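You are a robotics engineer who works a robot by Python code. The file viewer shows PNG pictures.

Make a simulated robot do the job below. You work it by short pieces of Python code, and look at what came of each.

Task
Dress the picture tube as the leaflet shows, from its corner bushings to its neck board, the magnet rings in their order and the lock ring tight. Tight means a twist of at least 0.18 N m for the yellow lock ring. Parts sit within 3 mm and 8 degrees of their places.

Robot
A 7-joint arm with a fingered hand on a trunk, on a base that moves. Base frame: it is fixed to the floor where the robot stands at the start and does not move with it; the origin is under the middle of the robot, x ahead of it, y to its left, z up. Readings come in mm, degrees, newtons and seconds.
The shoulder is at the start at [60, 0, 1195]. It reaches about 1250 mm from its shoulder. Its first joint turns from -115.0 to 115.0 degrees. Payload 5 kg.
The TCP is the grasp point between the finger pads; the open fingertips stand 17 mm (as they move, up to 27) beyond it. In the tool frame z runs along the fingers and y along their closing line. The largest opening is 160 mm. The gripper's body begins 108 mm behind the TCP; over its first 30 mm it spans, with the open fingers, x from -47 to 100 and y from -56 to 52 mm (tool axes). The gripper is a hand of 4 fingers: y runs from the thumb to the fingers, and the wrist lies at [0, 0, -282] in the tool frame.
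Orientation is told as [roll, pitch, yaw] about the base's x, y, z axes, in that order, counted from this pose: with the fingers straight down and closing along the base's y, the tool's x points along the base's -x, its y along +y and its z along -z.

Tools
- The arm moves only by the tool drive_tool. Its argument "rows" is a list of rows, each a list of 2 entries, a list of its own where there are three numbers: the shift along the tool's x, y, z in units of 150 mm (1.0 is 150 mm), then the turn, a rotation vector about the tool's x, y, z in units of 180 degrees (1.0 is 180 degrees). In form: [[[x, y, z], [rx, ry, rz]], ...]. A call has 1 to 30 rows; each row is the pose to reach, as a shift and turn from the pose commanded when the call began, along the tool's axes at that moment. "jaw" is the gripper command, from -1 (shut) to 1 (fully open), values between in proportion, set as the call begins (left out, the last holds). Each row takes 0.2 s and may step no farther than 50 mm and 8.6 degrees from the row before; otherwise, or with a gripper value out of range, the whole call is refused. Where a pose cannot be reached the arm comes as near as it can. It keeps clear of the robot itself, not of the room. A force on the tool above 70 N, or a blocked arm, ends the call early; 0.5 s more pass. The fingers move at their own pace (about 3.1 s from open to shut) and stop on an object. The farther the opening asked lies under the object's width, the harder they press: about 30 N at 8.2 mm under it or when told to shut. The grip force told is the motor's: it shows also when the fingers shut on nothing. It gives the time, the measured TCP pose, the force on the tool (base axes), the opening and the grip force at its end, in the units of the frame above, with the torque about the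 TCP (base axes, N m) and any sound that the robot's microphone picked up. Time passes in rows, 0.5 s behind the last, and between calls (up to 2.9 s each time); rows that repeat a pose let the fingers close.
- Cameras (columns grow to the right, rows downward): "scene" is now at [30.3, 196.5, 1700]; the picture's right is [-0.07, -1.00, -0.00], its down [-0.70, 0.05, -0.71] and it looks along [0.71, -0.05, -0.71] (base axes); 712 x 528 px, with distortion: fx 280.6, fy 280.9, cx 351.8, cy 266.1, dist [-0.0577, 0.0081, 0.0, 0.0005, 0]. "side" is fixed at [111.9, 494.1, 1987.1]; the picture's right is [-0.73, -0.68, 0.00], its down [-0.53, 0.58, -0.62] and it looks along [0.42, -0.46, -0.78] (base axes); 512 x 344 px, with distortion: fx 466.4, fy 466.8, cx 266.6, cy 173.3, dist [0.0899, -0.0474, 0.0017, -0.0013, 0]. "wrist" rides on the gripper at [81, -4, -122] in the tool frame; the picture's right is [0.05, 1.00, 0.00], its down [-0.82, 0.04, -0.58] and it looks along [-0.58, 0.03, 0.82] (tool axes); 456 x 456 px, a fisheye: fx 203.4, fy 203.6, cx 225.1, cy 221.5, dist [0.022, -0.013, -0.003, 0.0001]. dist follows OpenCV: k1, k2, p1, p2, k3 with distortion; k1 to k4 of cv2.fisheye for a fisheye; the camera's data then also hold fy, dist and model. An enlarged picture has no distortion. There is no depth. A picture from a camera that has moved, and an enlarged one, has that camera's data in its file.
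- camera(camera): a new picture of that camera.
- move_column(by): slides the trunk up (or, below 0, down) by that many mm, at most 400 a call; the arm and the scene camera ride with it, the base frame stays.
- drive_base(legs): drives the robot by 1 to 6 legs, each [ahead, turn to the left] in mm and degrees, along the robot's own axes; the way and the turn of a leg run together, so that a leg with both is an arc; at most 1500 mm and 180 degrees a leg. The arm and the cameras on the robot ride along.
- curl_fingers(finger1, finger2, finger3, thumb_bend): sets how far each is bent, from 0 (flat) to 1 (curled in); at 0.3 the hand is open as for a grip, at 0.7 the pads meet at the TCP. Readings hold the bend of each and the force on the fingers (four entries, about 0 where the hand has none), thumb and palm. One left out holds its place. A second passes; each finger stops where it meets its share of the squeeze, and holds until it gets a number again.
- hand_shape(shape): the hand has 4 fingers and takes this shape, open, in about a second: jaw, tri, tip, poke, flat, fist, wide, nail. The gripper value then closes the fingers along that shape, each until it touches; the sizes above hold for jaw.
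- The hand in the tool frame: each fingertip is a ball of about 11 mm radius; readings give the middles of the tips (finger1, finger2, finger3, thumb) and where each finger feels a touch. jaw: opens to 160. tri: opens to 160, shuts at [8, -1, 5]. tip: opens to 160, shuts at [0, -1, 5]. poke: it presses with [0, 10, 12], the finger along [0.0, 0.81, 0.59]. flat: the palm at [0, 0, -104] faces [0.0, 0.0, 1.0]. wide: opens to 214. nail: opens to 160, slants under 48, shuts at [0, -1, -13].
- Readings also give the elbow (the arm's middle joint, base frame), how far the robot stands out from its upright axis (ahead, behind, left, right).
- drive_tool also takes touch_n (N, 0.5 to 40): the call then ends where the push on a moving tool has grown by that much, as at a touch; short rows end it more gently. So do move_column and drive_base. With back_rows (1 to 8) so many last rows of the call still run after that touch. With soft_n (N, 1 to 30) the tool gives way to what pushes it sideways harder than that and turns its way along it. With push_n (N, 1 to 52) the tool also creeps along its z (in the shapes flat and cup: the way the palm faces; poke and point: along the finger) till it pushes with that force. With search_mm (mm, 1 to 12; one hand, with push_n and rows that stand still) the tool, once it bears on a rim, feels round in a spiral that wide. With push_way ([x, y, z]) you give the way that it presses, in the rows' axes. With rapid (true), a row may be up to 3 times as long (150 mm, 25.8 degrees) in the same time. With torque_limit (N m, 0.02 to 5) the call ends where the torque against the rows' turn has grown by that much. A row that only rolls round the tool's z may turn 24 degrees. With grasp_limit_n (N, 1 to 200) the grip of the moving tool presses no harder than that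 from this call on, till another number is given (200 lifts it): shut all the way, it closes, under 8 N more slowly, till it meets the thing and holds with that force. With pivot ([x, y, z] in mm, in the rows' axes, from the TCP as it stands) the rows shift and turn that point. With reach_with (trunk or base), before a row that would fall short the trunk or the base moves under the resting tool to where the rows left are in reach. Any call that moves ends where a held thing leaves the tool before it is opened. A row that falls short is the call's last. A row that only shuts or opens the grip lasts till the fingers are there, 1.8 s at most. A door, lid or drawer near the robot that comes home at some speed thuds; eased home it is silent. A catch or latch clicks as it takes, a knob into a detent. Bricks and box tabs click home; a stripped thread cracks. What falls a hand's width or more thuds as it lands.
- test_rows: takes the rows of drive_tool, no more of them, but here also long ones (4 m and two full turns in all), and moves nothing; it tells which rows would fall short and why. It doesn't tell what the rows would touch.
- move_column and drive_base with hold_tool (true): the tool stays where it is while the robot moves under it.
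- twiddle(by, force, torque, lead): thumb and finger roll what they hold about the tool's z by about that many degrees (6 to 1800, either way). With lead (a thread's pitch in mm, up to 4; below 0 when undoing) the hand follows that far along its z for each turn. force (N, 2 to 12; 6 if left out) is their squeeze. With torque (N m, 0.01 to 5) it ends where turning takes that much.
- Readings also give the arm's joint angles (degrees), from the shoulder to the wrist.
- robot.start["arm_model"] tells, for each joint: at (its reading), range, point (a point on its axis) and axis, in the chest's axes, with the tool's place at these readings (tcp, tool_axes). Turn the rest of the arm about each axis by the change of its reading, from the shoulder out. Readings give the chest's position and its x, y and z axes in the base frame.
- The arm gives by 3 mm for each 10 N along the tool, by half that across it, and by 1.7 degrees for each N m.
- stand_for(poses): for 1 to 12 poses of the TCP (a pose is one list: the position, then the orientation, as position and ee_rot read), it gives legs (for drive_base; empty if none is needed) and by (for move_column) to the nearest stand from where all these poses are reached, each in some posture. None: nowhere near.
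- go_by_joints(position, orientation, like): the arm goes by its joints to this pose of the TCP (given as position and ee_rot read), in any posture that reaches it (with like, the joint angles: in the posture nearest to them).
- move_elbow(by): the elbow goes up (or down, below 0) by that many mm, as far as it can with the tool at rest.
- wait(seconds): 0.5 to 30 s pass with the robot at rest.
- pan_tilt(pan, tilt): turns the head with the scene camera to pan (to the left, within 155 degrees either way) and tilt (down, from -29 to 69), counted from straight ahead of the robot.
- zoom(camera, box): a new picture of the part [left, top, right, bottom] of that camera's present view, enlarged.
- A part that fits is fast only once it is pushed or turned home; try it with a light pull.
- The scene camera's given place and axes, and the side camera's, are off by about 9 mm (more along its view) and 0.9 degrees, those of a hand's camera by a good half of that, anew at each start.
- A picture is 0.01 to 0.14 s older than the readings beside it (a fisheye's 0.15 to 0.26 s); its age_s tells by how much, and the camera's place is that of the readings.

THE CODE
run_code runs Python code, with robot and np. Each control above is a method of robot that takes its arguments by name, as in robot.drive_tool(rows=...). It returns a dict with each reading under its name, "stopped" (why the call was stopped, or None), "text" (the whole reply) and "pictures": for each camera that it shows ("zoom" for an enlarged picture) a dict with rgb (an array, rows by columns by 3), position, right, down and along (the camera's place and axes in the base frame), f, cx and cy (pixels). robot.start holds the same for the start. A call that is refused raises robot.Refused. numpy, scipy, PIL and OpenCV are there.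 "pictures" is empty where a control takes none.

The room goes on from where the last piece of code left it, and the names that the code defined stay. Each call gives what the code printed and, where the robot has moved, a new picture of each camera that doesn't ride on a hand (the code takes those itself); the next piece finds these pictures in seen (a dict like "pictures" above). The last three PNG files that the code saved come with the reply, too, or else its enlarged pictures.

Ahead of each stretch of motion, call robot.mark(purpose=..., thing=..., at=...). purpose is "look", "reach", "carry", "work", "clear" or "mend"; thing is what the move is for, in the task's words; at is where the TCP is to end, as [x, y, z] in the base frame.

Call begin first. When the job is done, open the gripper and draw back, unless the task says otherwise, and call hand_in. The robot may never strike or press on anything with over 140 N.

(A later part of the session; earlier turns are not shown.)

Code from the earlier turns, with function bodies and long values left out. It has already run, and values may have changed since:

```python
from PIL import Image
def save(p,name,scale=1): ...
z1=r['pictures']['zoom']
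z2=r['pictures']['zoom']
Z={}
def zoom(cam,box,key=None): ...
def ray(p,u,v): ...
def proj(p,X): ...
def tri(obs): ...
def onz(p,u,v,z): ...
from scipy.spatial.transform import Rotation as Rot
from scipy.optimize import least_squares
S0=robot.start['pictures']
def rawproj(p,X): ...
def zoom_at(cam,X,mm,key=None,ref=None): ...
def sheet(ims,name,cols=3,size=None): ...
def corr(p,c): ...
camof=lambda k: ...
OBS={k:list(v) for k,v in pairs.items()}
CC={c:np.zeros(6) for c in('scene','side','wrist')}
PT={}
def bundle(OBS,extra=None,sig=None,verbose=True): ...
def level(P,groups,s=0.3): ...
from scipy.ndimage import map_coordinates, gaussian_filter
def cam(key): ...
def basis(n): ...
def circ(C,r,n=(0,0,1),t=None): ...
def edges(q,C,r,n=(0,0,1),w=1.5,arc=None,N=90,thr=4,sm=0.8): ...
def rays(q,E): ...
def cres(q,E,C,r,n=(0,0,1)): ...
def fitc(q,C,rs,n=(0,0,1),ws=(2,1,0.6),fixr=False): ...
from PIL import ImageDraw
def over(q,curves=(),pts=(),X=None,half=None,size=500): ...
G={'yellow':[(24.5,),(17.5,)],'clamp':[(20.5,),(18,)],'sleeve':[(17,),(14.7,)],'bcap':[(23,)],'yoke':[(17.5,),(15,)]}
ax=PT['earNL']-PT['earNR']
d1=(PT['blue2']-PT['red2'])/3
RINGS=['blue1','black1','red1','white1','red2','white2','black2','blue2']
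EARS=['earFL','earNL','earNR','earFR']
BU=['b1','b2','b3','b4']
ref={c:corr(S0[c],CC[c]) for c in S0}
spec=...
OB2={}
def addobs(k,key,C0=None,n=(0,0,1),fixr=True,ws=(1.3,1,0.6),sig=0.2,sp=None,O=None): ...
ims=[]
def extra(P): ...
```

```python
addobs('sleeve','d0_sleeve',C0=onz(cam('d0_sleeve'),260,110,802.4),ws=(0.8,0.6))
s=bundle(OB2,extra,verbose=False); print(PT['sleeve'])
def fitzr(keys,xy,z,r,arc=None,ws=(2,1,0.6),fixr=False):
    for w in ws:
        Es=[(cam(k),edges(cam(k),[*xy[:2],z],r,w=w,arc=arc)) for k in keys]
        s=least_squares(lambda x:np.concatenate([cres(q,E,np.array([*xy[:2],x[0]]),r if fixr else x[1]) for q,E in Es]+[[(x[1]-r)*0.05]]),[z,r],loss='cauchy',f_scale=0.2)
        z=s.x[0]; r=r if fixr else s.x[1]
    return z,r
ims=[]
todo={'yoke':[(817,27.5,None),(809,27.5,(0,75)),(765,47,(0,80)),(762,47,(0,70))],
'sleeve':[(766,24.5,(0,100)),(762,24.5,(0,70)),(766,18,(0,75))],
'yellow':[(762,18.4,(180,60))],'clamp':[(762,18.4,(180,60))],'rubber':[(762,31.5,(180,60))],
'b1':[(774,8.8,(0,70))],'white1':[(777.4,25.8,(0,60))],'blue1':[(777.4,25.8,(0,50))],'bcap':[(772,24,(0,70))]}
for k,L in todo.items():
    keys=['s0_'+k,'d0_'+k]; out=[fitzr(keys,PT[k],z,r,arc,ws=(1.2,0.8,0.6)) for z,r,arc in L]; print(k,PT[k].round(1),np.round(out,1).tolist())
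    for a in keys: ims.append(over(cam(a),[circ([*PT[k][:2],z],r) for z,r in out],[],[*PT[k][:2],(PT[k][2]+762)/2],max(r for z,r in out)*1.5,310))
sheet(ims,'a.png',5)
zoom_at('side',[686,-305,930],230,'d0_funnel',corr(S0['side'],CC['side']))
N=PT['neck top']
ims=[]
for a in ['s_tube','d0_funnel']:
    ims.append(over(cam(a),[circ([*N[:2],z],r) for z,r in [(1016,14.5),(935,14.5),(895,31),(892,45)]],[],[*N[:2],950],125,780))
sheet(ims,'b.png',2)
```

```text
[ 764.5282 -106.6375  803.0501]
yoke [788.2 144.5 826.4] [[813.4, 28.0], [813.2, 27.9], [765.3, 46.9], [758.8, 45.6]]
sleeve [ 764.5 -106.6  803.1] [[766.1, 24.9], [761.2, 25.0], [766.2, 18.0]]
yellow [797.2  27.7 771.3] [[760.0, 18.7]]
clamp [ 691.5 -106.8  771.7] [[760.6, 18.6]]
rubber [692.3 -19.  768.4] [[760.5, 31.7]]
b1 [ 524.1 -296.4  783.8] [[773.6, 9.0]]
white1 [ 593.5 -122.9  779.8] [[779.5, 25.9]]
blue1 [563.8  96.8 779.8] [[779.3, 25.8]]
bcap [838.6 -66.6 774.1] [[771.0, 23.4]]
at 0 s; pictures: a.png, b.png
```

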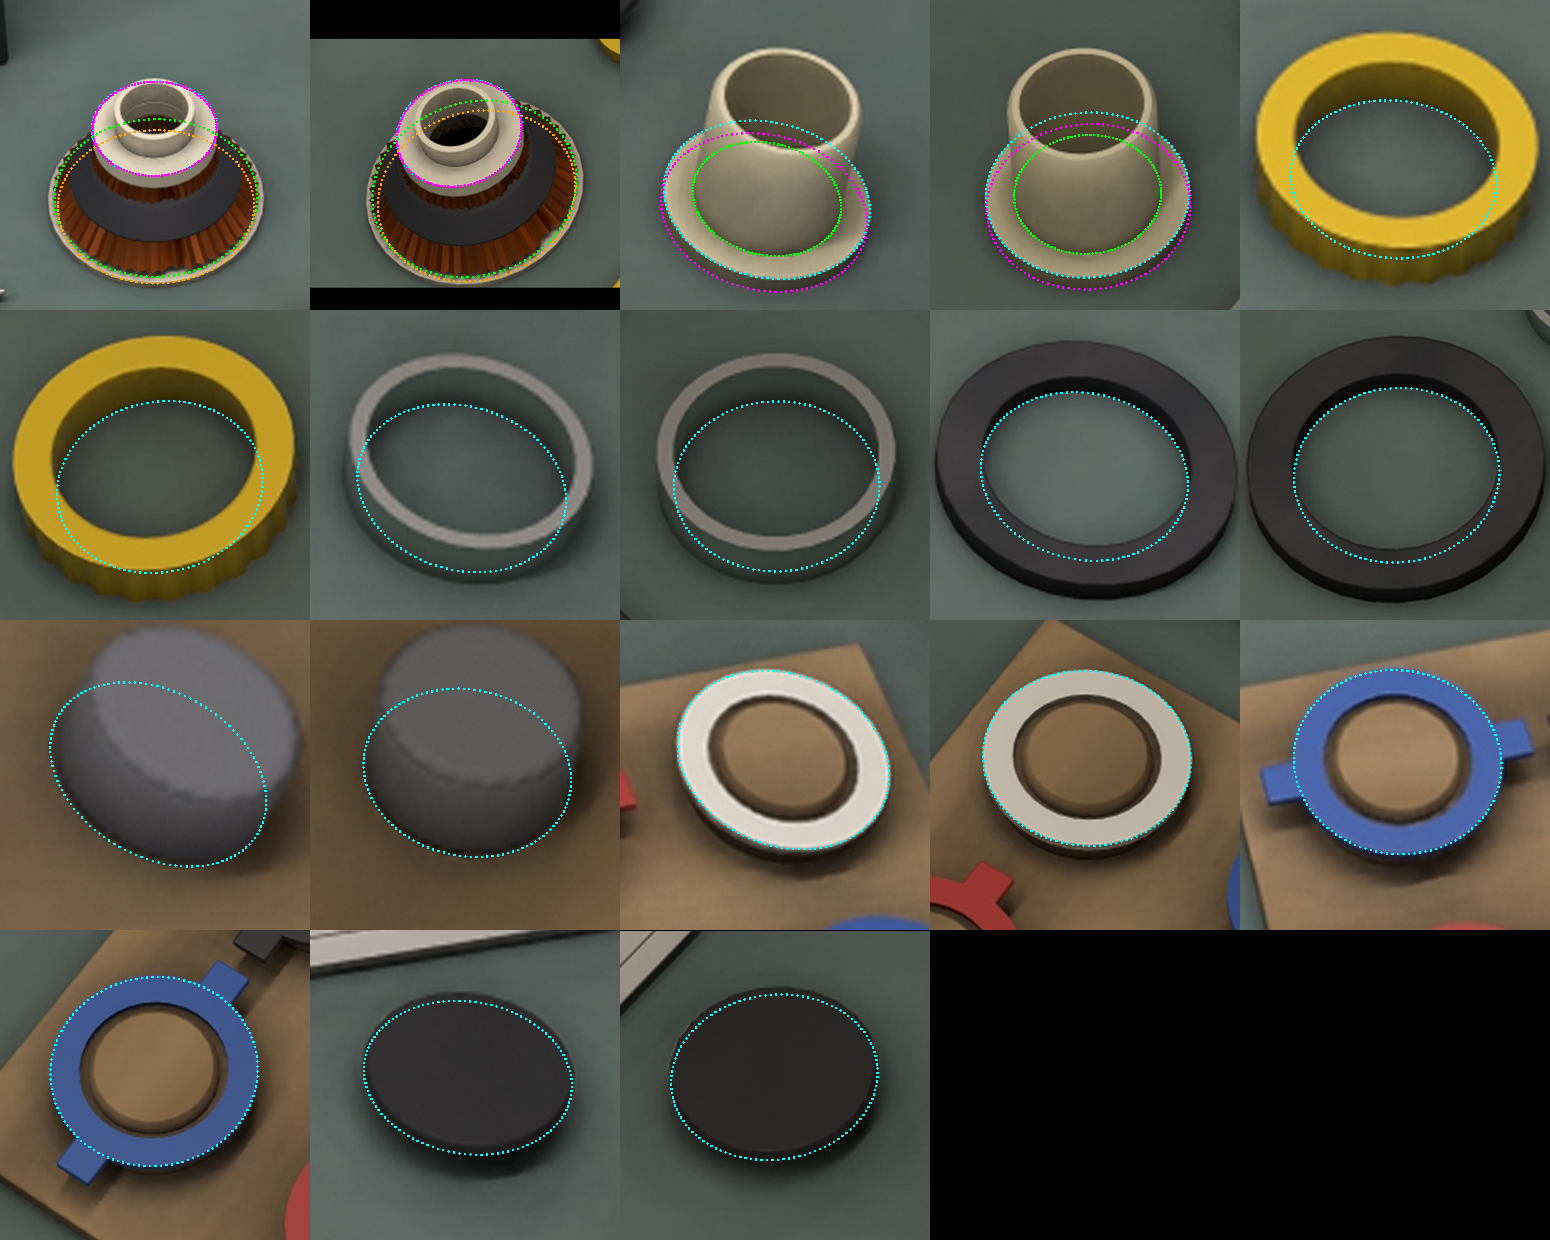

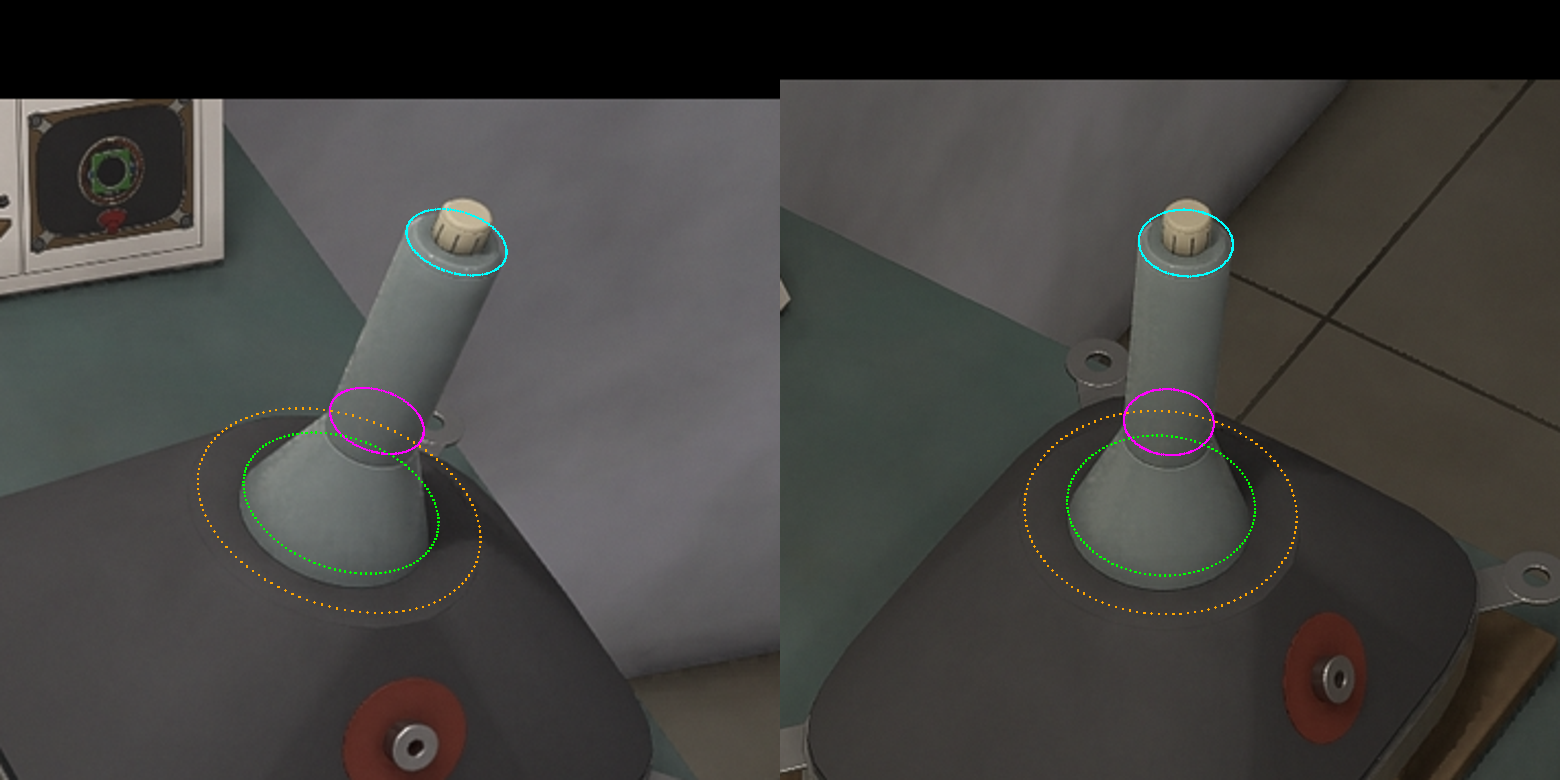

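```python
Z['s_leaf']=z1; Z['d_leaf']=z2
def T2(*o): 
    X,e=tri([(cam(a),u,v) for a,u,v in o]); return X.round(1),e
print('leaf TL',T2(('s_leaf',78,111),('d_leaf',113,168)))
print('leaf TR',T2(('s_leaf',611,43),('d_leaf',305,12),('w_leaf',75,392)))
print('leaf BR',T2(('s_leaf',613,419),('d_leaf',385,170),('w_leaf',52,41)))
print('leaf BL',T2(('s_leaf',113,499),('d_leaf',223,335)))
print('leaf foot',T2(('s_leaf',55,342),('d_leaf',129,280)))
sc=712/520
Bc=[T2(('s0_board',(a-520)*sc,b*sc),('d0_board',c-512,d)) for a,b,c,d in [(700,160,758,3),(822,143,949,123),(849,230,767,301),(723,247,573,176)]]
print(Bc)
Bc=[T2(('s0_board',(a-520)*sc,b*sc),('d0_board',c-512,d)) for a,b,c,d in [(700,160,573,176),(822,143,758,3),(849,230,949,123),(723,247,767,301)]]
print(Bc)
print('peg',T2(('s0_board',(773-520)*sc,183*sc),('d0_board',756-512,129)))
print('knob',T2(('s0_redcap',256*sc,187*sc),('d0_redcap',260,122)))
zoom('scene',[265,205,385,295],'s_mon'); zoom('side',[10,150,190,300],'d_mon')
sheet([Z['s_mon'],Z['d_mon']],'a.png',2)
ims=[over(cam(a),[],[],PT['anode'],32,500) for a in ['s0_anode','d0_anode','w0_anode']]
ims+=[over(cam(a),[],[],PT['redcap']-[0,0,10],32,500) for a in ['s0_redcap','d0_redcap','w0_redcap']]
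sheet(ims,'b.png',3)
```

```text
leaf TL (array([1021. ,   48.4, 1026.9]), [2.7, 2.7])
leaf TR (array([1073.8, -363.4, 1025.8]), [1.2, 1.2, 0.0])
leaf BR (array([ 926.9, -384. ,  766.5]), [0.9, 0.7, 0.4])
leaf BL (array([872.3,  30.1, 767.3]), [1.5, 1.5])
leaf foot (array([1061.1,   56.5,  763.3]), [0.4, 0.4])
[(array([916.4, 141.1, 878.8]), [18.5, 18.5]), (array([893.3, 109.2, 875.7]), [10.4, 10.4]), (array([1034.7,   90.7,  672.8]), [22.5, 22.5]), (array([1071.4,  127.6,  665.6]), [13.4, 13.4])]
[(array([1004.5,  148.5,  774.9]), [0.3, 0.3]), (array([1012.6,   91.1,  773.8]), [0.2, 0.2]), (array([955.9,  83.5, 772.7]), [0.3, 0.3]), (array([945.8, 141.3, 776.3]), [0.1, 0.1])]
peg (array([979.1, 116.2, 782.4]), [0.2, 0.2])
knob (array([ 819.6, -202.2,  783.4]), [0.8, 0.8])
at 0 s; pictures: a.png, b.png
```

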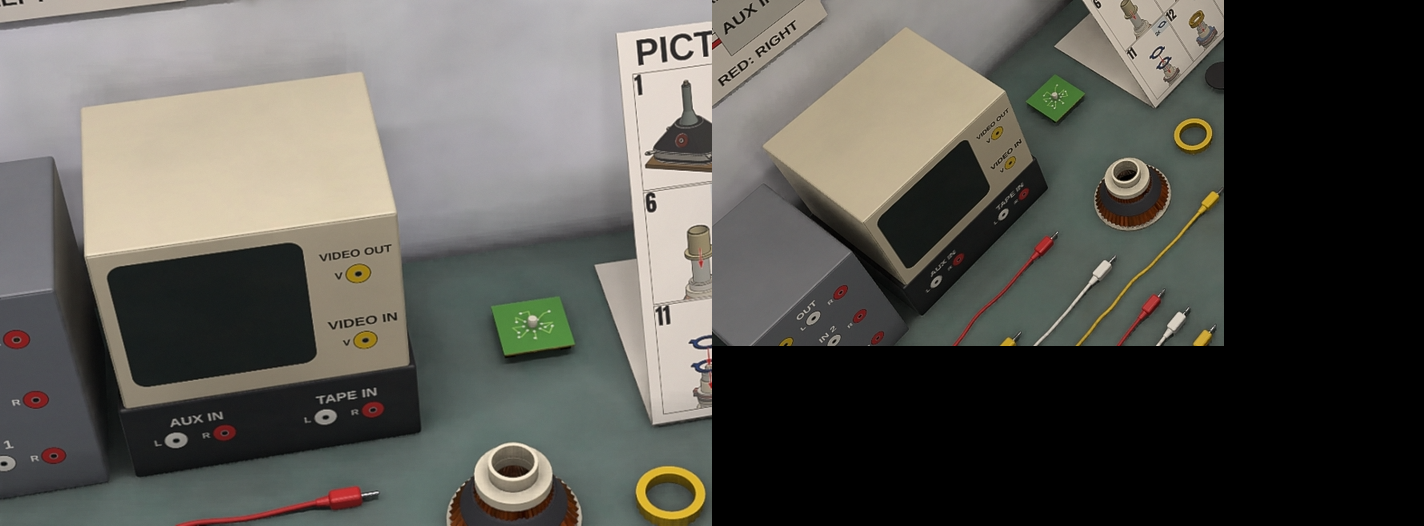

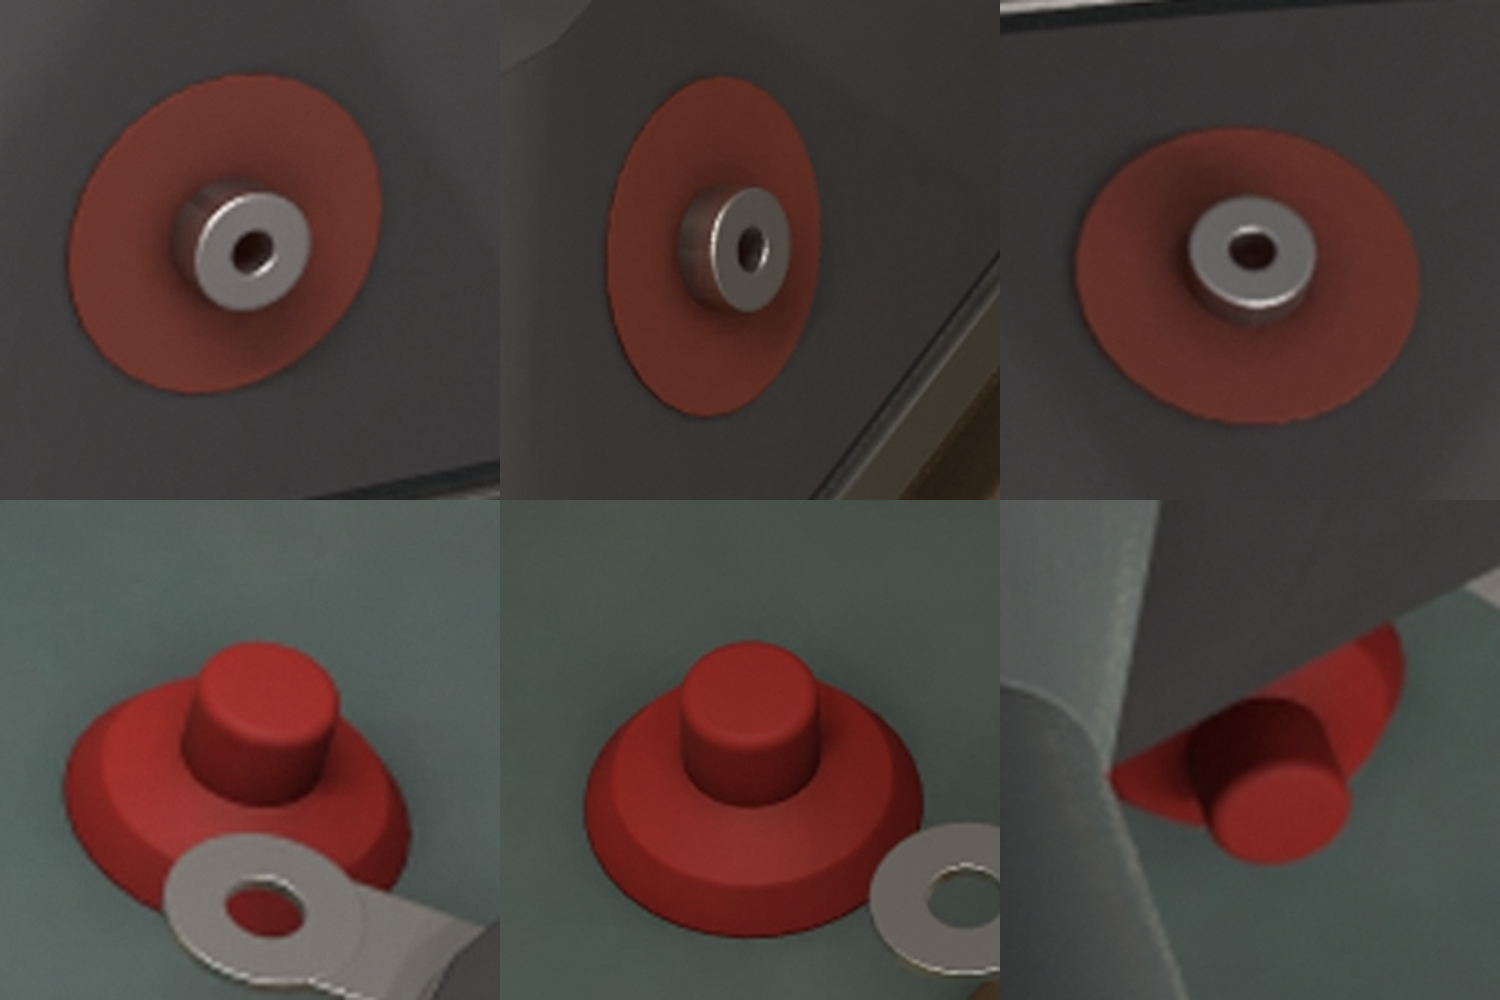

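```python
def fit3(keys,C,r,n,arc=None,ws=(2,1,0.6),freen=True,fixr=False):
    C=np.array(C,float);n=np.array(n,float)/np.linalg.norm(n)
    for w in ws:
        Es=[(q,edges(q,C,r,n,w,arc)) for q in [cam(k) if isinstance(k,str) else k for k in keys]]; a,b,_=basis(n)
        nn=lambda x:n+freen*(a*x[4]+b*x[5])/20
        s=least_squares(lambda x:np.concatenate([cres(q,E,C+x[:3],r+(0 if fixr else x[3]),nn(x)) for q,E in Es]+[x*0.02]),np.zeros(6),loss='cauchy',f_scale=0.2)
        C=C+s.x[:3];r+=0 if fixr else s.x[3];n=nn(s.x);n/=np.linalg.norm(n)
    return C,r,n,float(np.median(np.abs(s.fun)))
TH=np.radians(7.7); ex=np.array([np.cos(TH),np.sin(TH),0]); ey=np.array([-np.sin(TH),np.cos(TH),0]); ez=np.array([0,0,1.])
n0=-ex*np.sin(np.radians(57))+ez*np.cos(np.radians(57))
ks=['s0_anode','d0_anode','w0_anode']
Cd,rd,nd,e=fit3(ks,PT['anode']-6*n0,22,n0,ws=(3,2,1,.6)); print('disc',Cd,rd,nd,e,np.degrees(np.arccos(nd[2])),np.degrees(np.arctan2(-nd[1],-nd[0])))
Cb,rb,nb,e=fit3(ks,PT['anode'],8,nd,arc=(180,85),ws=(1,.6),freen=False); print('boss',Cb,rb,e,(Cb-Cd)@nd,np.linalg.norm(np.cross(Cb-Cd,nd)))
ims=[over(cam(a),[circ(Cd,rd,nd),circ(Cb,rb,nd),circ(Cb,2.7,nd)],[],PT['anode'],32,500) for a in ks]
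ks=['s0_redcap','d0_redcap','w0_redcap']
Ck,rk,_,e=fit3(ks,PT['redcap'],8.4,ez,arc=(180,85),ws=(1.2,.8,.6),freen=False); print('knob',Ck,rk,e)
out=[fitzr(ks[:2],Ck,z,r,arc,ws=(1.2,0.8,0.6)) for z,r,arc in [(770.5,9,(0,70)),(766,18.3,(0,70)),(760.5,22,(0,80))]]; print(out)
ims+=[over(cam(a),[circ(Ck,rk)]+[circ([*Ck[:2],z],r) for z,r in out],[],PT['redcap']-[0,0,10],32,500) for a in ks]
sheet(ims,'a.png',3)
print('mon top front right',T2(('s_mon',396,213),('d_mon',1005-712,91)),'back right',T2(('s_mon',362,72),('d_mon',907-712,28)),'base',T2(('s_mon',420,431),('d_mon',1048-712,188)))
print('wall',onz(cam('s_mon'),500,250,760.5),onz(cam('s_mon'),600,232,760.5))
print('plug',onz(cam('s_parts'),264,363,765),onz(cam('s_parts'),36,345,765))
print('tube board',[onz(cam('s_tube'),u,v,772).round(0) for u,v in[(115,216),(219,419),(524,360)]], 'bush board',[onz(cam('w_tube'),u/2,v/2,773.6).round(0) for u,v in[(97,143),(617,94),(606,207),(109,251)]])
```

```text
disc [ 619.3355 -313.7312  851.9432] 21.796998500483 [-0.8531 -0.1132  0.5093] 0.06338584446055706 59.38399082019235 7.555178954736118
boss [ 614.3485 -314.4859  854.7189] 7.89747077021563 0.05873001896276295 5.753509953547061 0.2018720924012704
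knob [ 819.5332 -202.1719  783.8148] 8.703042829711864 0.05484693133144561
[(np.float64(771.8253525273782), np.float64(8.93219150766367)), (np.float64(767.5826317942743), np.float64(18.174758992836377)), (np.float64(761.3968834597405), np.float64(21.971882697930305))]
mon top front right (array([879.8, 215.8, 984.1]), [0.1, 0.1]) back right (array([1041. ,  238.7,  986.9]), [0.6, 0.6]) base (array([879.1, 211.3, 764.3]), [0.4, 0.4])
wall [1090.0675  136.045   760.5   ] [1106.7575   47.0261  760.5   ]
plug [708.0204  56.9279 765.    ] [736.1451 216.8979 765.    ]
tube board [array([ 768., -168.,  772.]), array([ 572., -195.,  772.]), array([ 605., -440.,  772.])] bush board [array([ 526., -457.,  774.]), array([ 501., -274.,  774.]), array([ 541., -269.,  774.]), array([ 565., -452.,  774.])]
at 0 s; pictures: a.png
```

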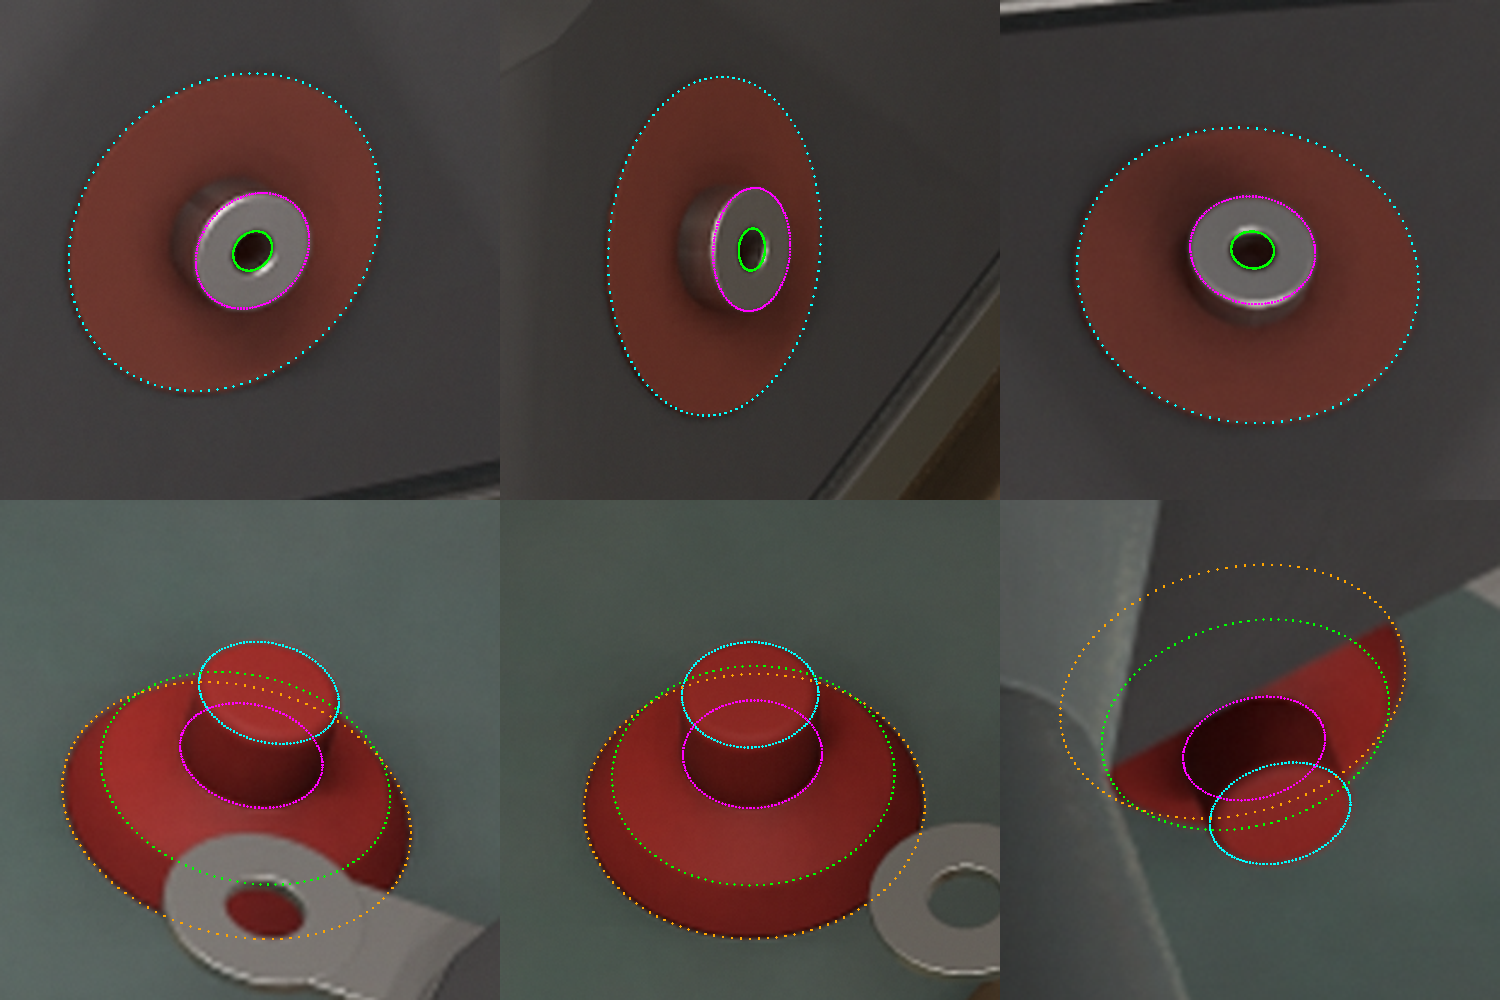

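```python
R0=np.diag([-1.,1,-1])
def Rof(rpy): return Rot.from_euler('xyz',rpy,degrees=True).as_matrix()@R0
def rpyof(R): return Rot.from_matrix(R@R0).as_euler('xyz',degrees=True)
def Ry(yaw,tilt=0): return Rot.from_euler('z',yaw,degrees=True).as_matrix()@R0@Rot.from_euler('y',tilt,degrees=True).as_matrix()
AM=robot.start['arm_model']
def fk(q,chest=None,full=False):
    Rm=np.eye(3);t=np.zeros(3);pts=[]
    for i in range(7):
        a=np.array(AM['axis'][i],float);a/=np.linalg.norm(a);p=np.array(AM['point'][i],float)
        pts.append(Rm@p+t)
        Ri=Rot.from_rotvec(a*np.radians(q[i]-AM['at'][i])).as_matrix()
        t=t+Rm@(p-Ri@p);Rm=Rm@Ri
    c=np.array([0,0,1195.]) if chest is None else np.array(chest)
    out=(Rm@np.array(AM['tcp'])+t+c,Rm@np.array(AM['tool_axes']).T)
    return out+(np.array(pts)+c,) if full else out
LOG=[]
def show(r,tag=''):
    global last
    last=r; LOG.append((tag,{k:v for k,v in r.items() if k!='pictures'}))
    print(tag,'t',r['time_s'],'pos',r['position'],'rot',r['ee_rot'],'F',r['ft_force'],'T',r['torque'],'w',r['grip_width'],'gf',r['grip_force'],'ff',r['finger forces'],'stop',r['stopped'])
    known=('time_s','position','ee_rot','ft_force','torque','grip_width','grip_force','shape','bend','finger forces','fingertips','joint angles','elbow','trunk travel','robot x','stands out','chest','head pan')
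    for l in r['text'].split('\n'):
        if l.strip() and not l.startswith(known): print('   ',l)
    return r
robot.mark(purpose='reach',thing='corner bushing',at=[542,-430,790])
r=show(robot.hand_shape(shape='tip')); print(r['text'])
w=robot.camera(camera='wrist')['pictures']['wrist']; save(w,'a.png',2); print(w['position'],w['right'],w['down'],w['along'])
a=zoom('scene',[510,160,680,320]); b=zoom('side',[340,0,512,135]); sheet([a,b],'b.png',2,750)
```

```text
t 0.9 pos [467.7, -436.7, 1131.5] rot [-0.1, -0.1, 0.0] F [1.1, -0.5, -0.2] T [0.01, -0.01, 0.02] w 160.1 gf 0.0 ff [0.1, 0.0, 0.0, 0.0, 0.1, 0.1] stop None
time_s: 0.9
position: [467.7, -436.7, 1131.5]
ee_rot: [-0.1, -0.1, 0.0]
ft_force: [1.1, -0.5, -0.2]
torque: [0.01, -0.01, 0.02]
grip_width: 160.1
grip_force: 0.0
shape: tip
bend: [0.06, 0.3, 0.06, 0.25]
finger forces: [0.1, 0.0, 0.0, 0.0, 0.1, 0.1]
fingertips: [[29.9, 117.8, -8.6], [-0.6, 90.3, 7.6], [-29.9, 118.0, -8.7], [0.2, -93.1, 3.9]]
joint angles: [71.8, 21.0, 30.6, 108.0, -13.1, 54.3, -125.2]
elbow: [147.3, -198.6, 1647.9]
trunk travel left (down, up): [-550.0, 440.0]
robot x, y, heading: [1.1, -0.0, 0.3]
stands out: [535.0, 310.0, 350.0, 544.0]
chest position: [0.1, -0.9, 1195.8]
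chest axes: [[1.0, 0.0, 0.0], [0.0, 1.0, 0.0001], [0.0, -0.0001, 1.0]]
head pan, tilt: [-4.1, 44.9]
[ 386.2 -438.8 1252.5] [-0.0511  0.9987 -0.0015] [0.8145 0.0425 0.5786] [ 0.578   0.0283 -0.8156]
at 1 s; pictures: scene, side, a.png, b.png
```

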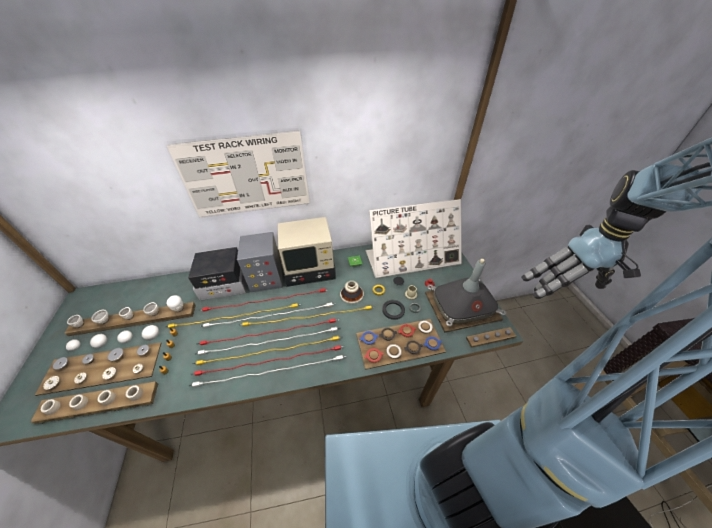

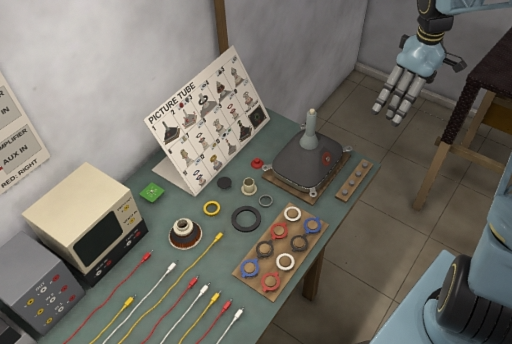

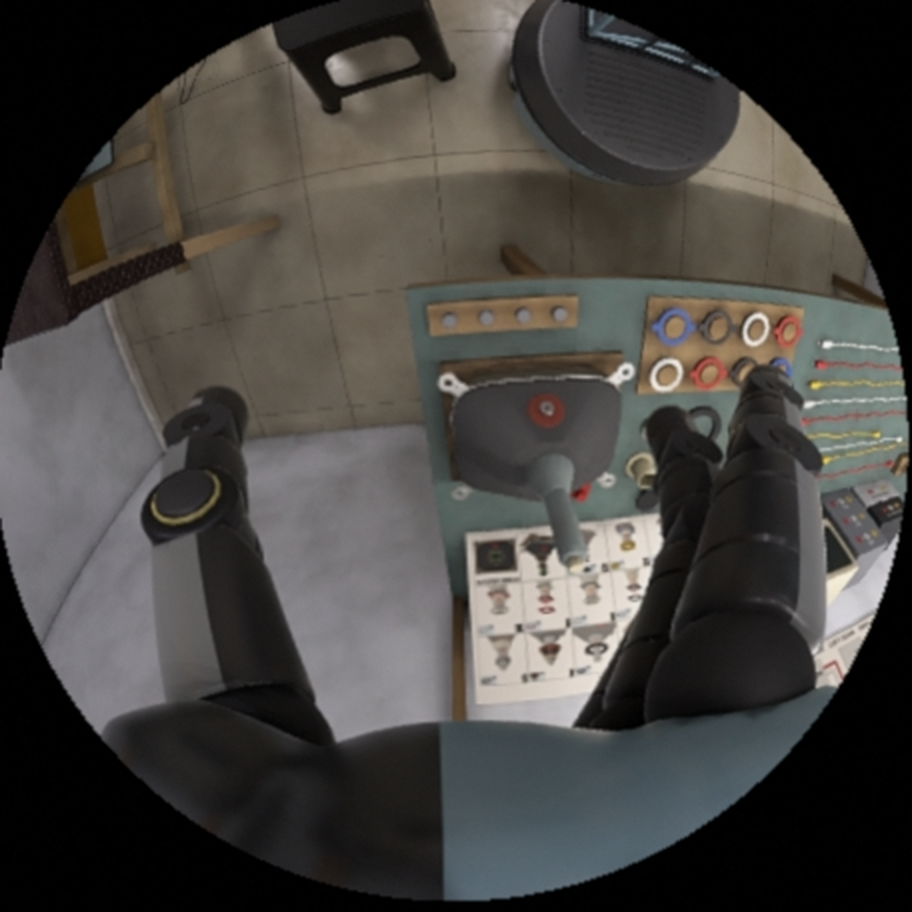

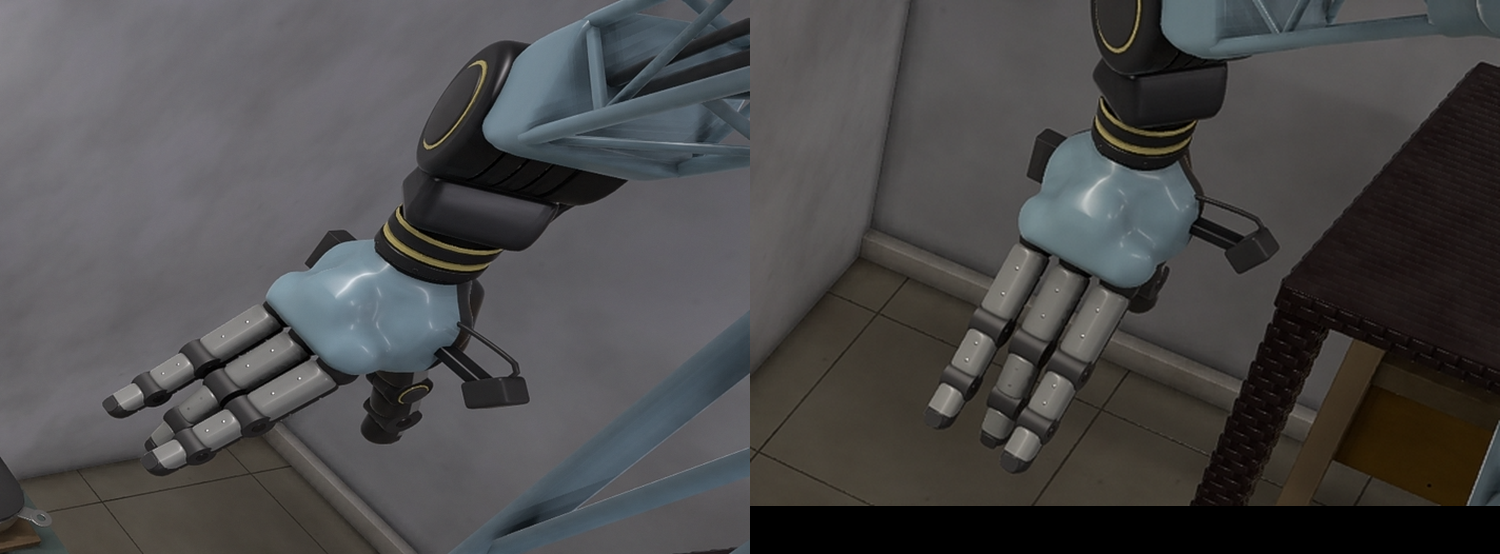

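```python
from scipy.spatial.transform import Slerp
TAB=760.5
CMD=[np.array([467.6,-435.7,1132.3]),Ry(0)]
TIPZ=[(0,5),(30,11),(60,15),(90,16),(160,6)]
def tipz(w): return float(np.interp(w,*zip(*TIPZ)))
def seg(a,b,r,n=5): return [(*(np.array(a)+(np.array(b)-np.array(a))*t),r) for t in np.linspace(0,1,n)]
def handballs(w,shape='tip'):
    z=tipz(w);h=w/2+11;m=h*0.65+33;B={}
    B['pinch']=[(0,h,z,11),(0,-h-1,z-1,11)]
    B['fingers']=seg((0,h+7,z-12),(0,m,-45),12,3)+seg((0,m,-45),(0,42,-104),14,4)+seg((0,-h-8,z-13),(0,-m,-45),12,3)+seg((0,-m,-45),(0,-42,-104),15,4)
    if shape=='tip': B['idle']=seg((30,118,-8.7),(30,42,-104),12,8)+seg((-30,118,-8.7),(-30,42,-104),12,8)
    else: B['idle']=[(x+s,y,zz,r) for s in(-30,30) for x,y,zz,r in B['pinch'][:1]+B['fingers'][:7]]
    B['palm']=[(x,y,zz,10) for x in np.linspace(-38,38,7) for y in np.linspace(-47,45,7) for zz in(-114,-135,-157)]
    B['cam']=[(x,y,zz,10) for x in(60,75,90) for y in(-14,6) for zz in(-118,-135)]
    B['wrist']=seg((0,0,-190),(0,0,-282),52,4)+[(-55,0,-180,25)]
    return {k:np.array(v,float) for k,v in B.items()}
def sd_cyl(X,c,r,z0,z1):
    a=np.hypot(X[:,0]-c[0],X[:,1]-c[1])-r;b=np.maximum(z0-X[:,2],X[:,2]-z1)
    return np.hypot(np.maximum(a,0),np.maximum(b,0))+np.minimum(np.maximum(a,b),0)
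def sd_box(X,c,A,h):
    q=np.abs((X-c)@np.array(A).T)-h
    return np.linalg.norm(np.maximum(q,0),axis=1)+np.minimum(q.max(1),0)
def sd_tube(X):
    d=X-PT['neck top'];u=np.abs(d@ex);v=np.abs(d@ey);out=[]
    for t in np.linspace(0,1,13):
        hx,hy,rc=88+(46-88)*t,111+(46-111)*t,42+4*t; z=818+(887-818)*t
        qx,qy=u-hx+rc,v-hy+rc;a=np.hypot(np.maximum(qx,0),np.maximum(qy,0))+np.minimum(np.maximum(qx,qy),0)-rc;b=X[:,2]-z
        out.append(np.hypot(np.maximum(a,0),np.maximum(b,0))+np.minimum(np.maximum(a,b),0))
    return np.min(out,0)
CYL={'neck':(PT['neck top'],14.5,887,1014),'spigot':(PT['neck top'],7.4,1014,1028),'cone':(PT['neck top'],30,880,893),'cone2':(PT['neck top'],24,880,910),
 'yoke':(PT['yoke'],28,TAB,827),'yokeb':(PT['yoke'],48,TAB,790),'sleeve':(PT['sleeve'],18,TAB,803),'sleeveb':(PT['sleeve'],25,TAB,766),'yellow':(PT['yellow'],26,TAB,772),'clamp':(PT['clamp'],21.5,TAB,772),
 'rubber':(PT['rubber'],46,TAB,769),'bcap':(PT['bcap'],24,TAB,775),'redcap':(Ck,9,TAB,784.5),'redcapb':(Ck,20,TAB,769),'board':(np.array([979.3,116.2]),41,TAB,775),'plug':([706,70],16,TAB,771),'plug2':([703,95],14,TAB,771)}
for k in BU: CYL[k]=(PT[k],9,TAB,784.3)
for k in EARS: CYL[k]=(PT[k],12,809,812)
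for k in RINGS:
    CYL[k]=(PT[k],26,TAB,780)
    if 'white' not in k:
        for sgn in(1,-1): CYL[k+'tab%d'%sgn]=(PT[k]+sgn*30*ey,6,776,780)
lb=np.array([899.6,-177,766]);lt=np.array([1047.4,-157.5,1026.5]);lu=(lt-lb)/np.linalg.norm(lt-lb)
def env(X,skip=()):
    D={'table':X[:,2]-TAB,'tube':sd_tube(X),'tubeboard':sd_box(X,np.array([*PT['neck top'][:2],766]),[ex,ey,ez],[100,125,6]),
     'holder':sd_box(X,np.array([533,-363,767]),[ex,ey,ez],[20,92,6.6]),'ringboard':sd_box(X,np.array([541.3,-17.5,763]),[ex,ey,ez],[73,149,3.7]),
     'leaflet':sd_box(X,(lb+lt)/2,[lu,ey,np.cross(lu,ey)],[152,210,2]),'monitor':sd_box(X,np.array([879,213,873])+ex*82+ey*100,[ex,ey,ez],[84,103,113]),
     'wall':(np.array([1090,136,0])-X)@ex}
    for k,c in CYL.items(): D[k]=sd_cyl(X,*c)
    return {k:v for k,v in D.items() if not any(k.startswith(s) for s in skip)}
def clear(poses,w,shape='tip',skip=(),held=None,n=4):
    B=handballs(w,shape)
    if held is not None: B['held']=np.array(held,float)
    if len(poses)==2 and np.shape(poses[0])==(3,): poses=[poses]
    out={}
    for g,b in B.items():
        X=np.concatenate([p+b[:,:3]@R.T for p,R in poses]);r=np.tile(b[:,3],len(poses))
        for k,d in env(X,skip).items(): j=int(np.argmin(d-r)); out[(g,k)]=(round(float(d[j]-r[j]),1),j//len(b))
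    return sorted([(v[0],k[0],k[1],v[1]) for k,v in out.items()])[:n]
def path(way,v=44,wv=7.8,acc=0.28,end=0.12,start=0.15,blend=45,frm=None):
    """way: [(p,R or None[,blend])]; rounded corners, eased ends; gives a pose for each row"""
    frm=frm or CMD
    P=[np.array(frm[0],float)]+[np.array(w[0],float) for w in way]; Rs=[frm[1]]+[w[1] for w in way]; bl=[0]+[w[2] if len(w)>2 else blend for w in way]
    L=np.concatenate([[0],np.cumsum([max(np.linalg.norm(P[i+1]-P[i]),1e-3) for i in range(len(P)-1)])])
    idx=[i for i,R in enumerate(Rs) if R is not None]; sl=Slerp(L[idx],Rot.from_matrix([Rs[i] for i in idx]))
    u=np.linspace(0,L[-1],900); X=np.stack([np.interp(u,L,[p[c] for p in P]) for c in range(3)],1)
    for i in range(1,len(P)-1):
        b1=min(bl[i],(L[i]-L[i-1])*(0.5 if i>1 else 0.85));b2=min(bl[i],(L[i+1]-L[i])*(0.5 if i<len(P)-2 else 0.85))
        m=(u>L[i]-b1)&(u<L[i]+b2)
        if b1<=0 or not m.any(): continue
        A=P[i]+(P[i-1]-P[i])*b1/(L[i]-L[i-1]);C=P[i]+(P[i+1]-P[i])*b2/(L[i+1]-L[i]);t=((u[m]-(L[i]-b1))/(b1+b2))[:,None]
        X[m]=(1-t)**2*A+2*t*(1-t)*P[i]+t*t*C
    Q=sl(np.clip(u,0,L[idx[-1]]))
    ds=np.maximum(np.linalg.norm(np.diff(X,axis=0),axis=1)/v,np.degrees((Q[1:]*Q[:-1].inv()).magnitude())/wv)+1e-9
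    S=np.concatenate([[0],np.cumsum(ds)])
    for N in range(1,200):
        i=np.arange(N); st=np.minimum(1,np.minimum(start+acc*i,end+acc*(N-1-i)))
        if st.sum()>=S[-1]: break
    s=np.cumsum(st)*S[-1]/st.sum(); uu=np.interp(s,S,u)
    return [(np.array([np.interp(a,u,X[:,c]) for c in range(3)]),sl(min(a,L[idx[-1]])).as_matrix()) for a in uu]
def rows_of(poses,frm=None):
    p0,Rc=frm or CMD
    return [[(Rc.T@(p-p0)/150).tolist(),(Rot.from_matrix(Rc.T@R).as_rotvec()/np.pi).tolist()] for p,R in poses]
J=lambda w:float(np.clip(w/80-1,-1,1))
def drive(poses,w=None,tag='',**kw):
    if w is not None: kw['jaw']=J(w)
    while poses:
        part,poses=poses[:30],poses[30:]
        r=robot.drive_tool(rows=rows_of(part),**kw); kw.pop('jaw',None)
        CMD[0],CMD[1]=part[-1][0].copy(),part[-1][1].copy()
        show(r,tag)
        print('   read-cmd',(np.array(r['position'])-CMD[0]).round(1),np.degrees(Rot.from_matrix(Rof(r['ee_rot'])@CMD[1].T).as_rotvec()).round(2),'tips',r['fingertips'][1],r['fingertips'][3],'q',r['joint angles'],'chest',r['chest position'])
        if r['stopped']: break
    return r
def test(poses): print(robot.test_rows(rows=rows_of(poses[-30:]))['text'])
g=PT['b4']+[0,0,45]
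ps=path([(g+[-10,0,90],Ry(35)),(g,Ry(35))]); print(len(ps),clear(ps,28),clear(ps[:6],160)); test(ps)
print(clear((np.array([*PT['b4'][:2],773.6+11.5+tipz(28)]),Ry(35)),28,skip=['b4'],n=6))
for e,y in [('earNR',35),('earNR',45),('earFR',-25),('earNL',-25),('earFL',45)]:
    print(e,y,clear((np.array([*PT[e][:2],812+11.5+tipz(28)]),Ry(y)),28,n=4))
```

```text
11 [(26.5, 'pinch', 'b4', 10), (26.6, 'pinch', 'b3', 10), (33.6, 'pinch', 'holder', 10), (35.7, 'fingers', 'b3', 10)] [(154.6, 'idle', 'neck', 5), (154.8, 'pinch', 'earNR', 5), (155.5, 'palm', 'neck', 5), (157.7, 'palm', 'spigot', 5)]
every row is in reach
fingertips at the last pose, as now bent (base frame): [[450.0, -350.0, 837.0], [491.0, -356.0, 821.0], [499.0, -316.0, 837.0], [596.0, -506.0, 824.0]]
[(0.5, 'pinch', 'holder', 0), (5.4, 'pinch', 'b3', 0), (6.2, 'fingers', 'b3', 0), (11.5, 'fingers', 'holder', 0), (13.6, 'pinch', 'table', 0), (18.4, 'idle', 'b1', 0)]
earNR 35 [(6.4, 'pinch', 'earNR', 0), (8.2, 'pinch', 'tube', 0), (14.3, 'fingers', 'tube', 0), (18.9, 'fingers', 'earNR', 0)]
earNR 45 [(6.4, 'pinch', 'earNR', 0), (12.4, 'pinch', 'tube', 0), (18.4, 'fingers', 'tube', 0), (18.9, 'fingers', 'earNR', 0)]
earFR -25 [(6.4, 'pinch', 'earFR', 0), (10.3, 'pinch', 'tube', 0), (16.4, 'fingers', 'tube', 0), (18.9, 'fingers', 'earFR', 0)]
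earNL -25 [(6.4, 'pinch', 'earNL', 0), (10.8, 'pinch', 'tube', 0), (17.3, 'fingers', 'tube', 0), (18.9, 'fingers', 'earNL', 0)]
earFL 45 [(6.4, 'pinch', 'earFL', 0), (12.7, 'pinch', 'tube', 0), (18.9, 'fingers', 'earFL', 0), (19.2, 'fingers', 'tube', 0)]
at 1 s; pictures: scene, side
```

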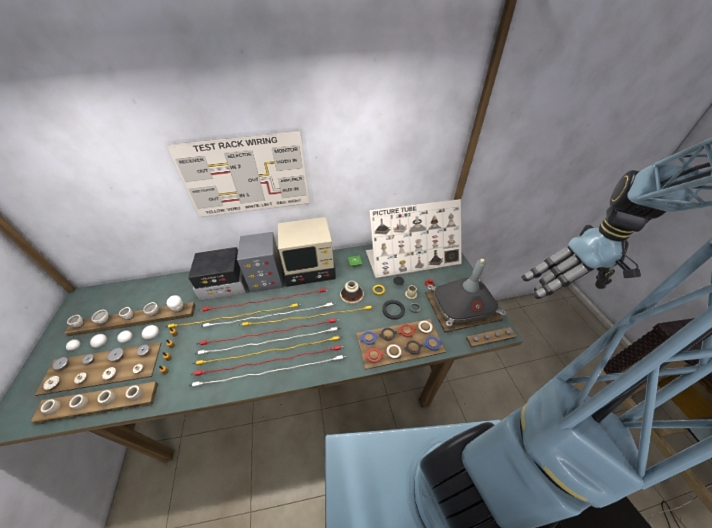

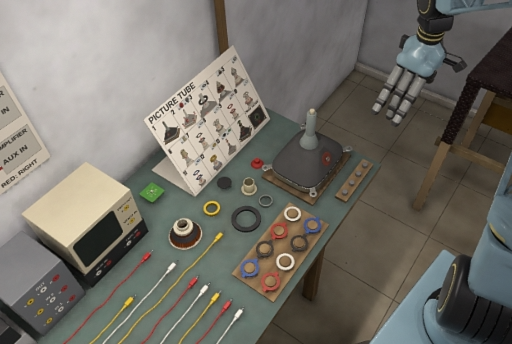

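```python
robot.mark(purpose='reach',thing='corner bushing',at=[542,-430,796])
ps=path([(g+[-10,0,90],Ry(35)),(g,Ry(35))],v=36); drive(ps,28,'over b4')
VIEW={}
def wpic(name):
    p=robot.camera(camera='wrist')['pictures']['wrist']; VIEW[name]=dict(raw=p,cmd=(CMD[0].copy(),CMD[1].copy()),read=last); return p
def wz(name,k,X,mm):
    return zoom_at('wrist',X,mm,'w%s_%s'%(name,k),corr(VIEW[name]['raw'],CC['wrist']))
p=wpic('1'); save(p,'a.png',2); print(p['position'],CMD[0]+CMD[1]@[81,-4,-122])
ims=[]
for k in BU+['earNR','anode']:
    wz('1',k,PT[k],55); q=cam('w1_'+k); ims.append(over(q,[circ(PT[k],8.4 if k[0]=='b' else 11.8)] if k!='anode' else [circ(Cb,7.9,nd),circ(Cd,21.8,nd)],size=456))
sheet(ims,'b.png',3)
```

```text
over b4 t 4.0 pos [543.0, -429.8, 827.8] rot [-0.1, -0.2, 34.7] F [-0.2, 0.4, 0.7] T [0.0, -0.02, 0.03] w 29.0 gf 0.0 ff [0.0, 0.0, 0.2, 0.1, 0.0, 0.0] stop None
    joints allow a turn about the tool's z of: [360.0, -60.0]
   read-cmd [ 0.9  0.1 -1. ] [ 0.03 -0.22 -0.3 ] tips [-0.1, 23.4, 5.9] [0.2, -28.4, 4.1] q [59.9, 50.4, 23.8, 105.4, -36.0, 31.7, -137.3] chest [-0.0, -0.9, 1195.8]
[ 477.2 -479.8  948.7] [ 478.092  -479.6534  950.7937]
at 4 s; pictures: scene, side, a.png, b.png
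```

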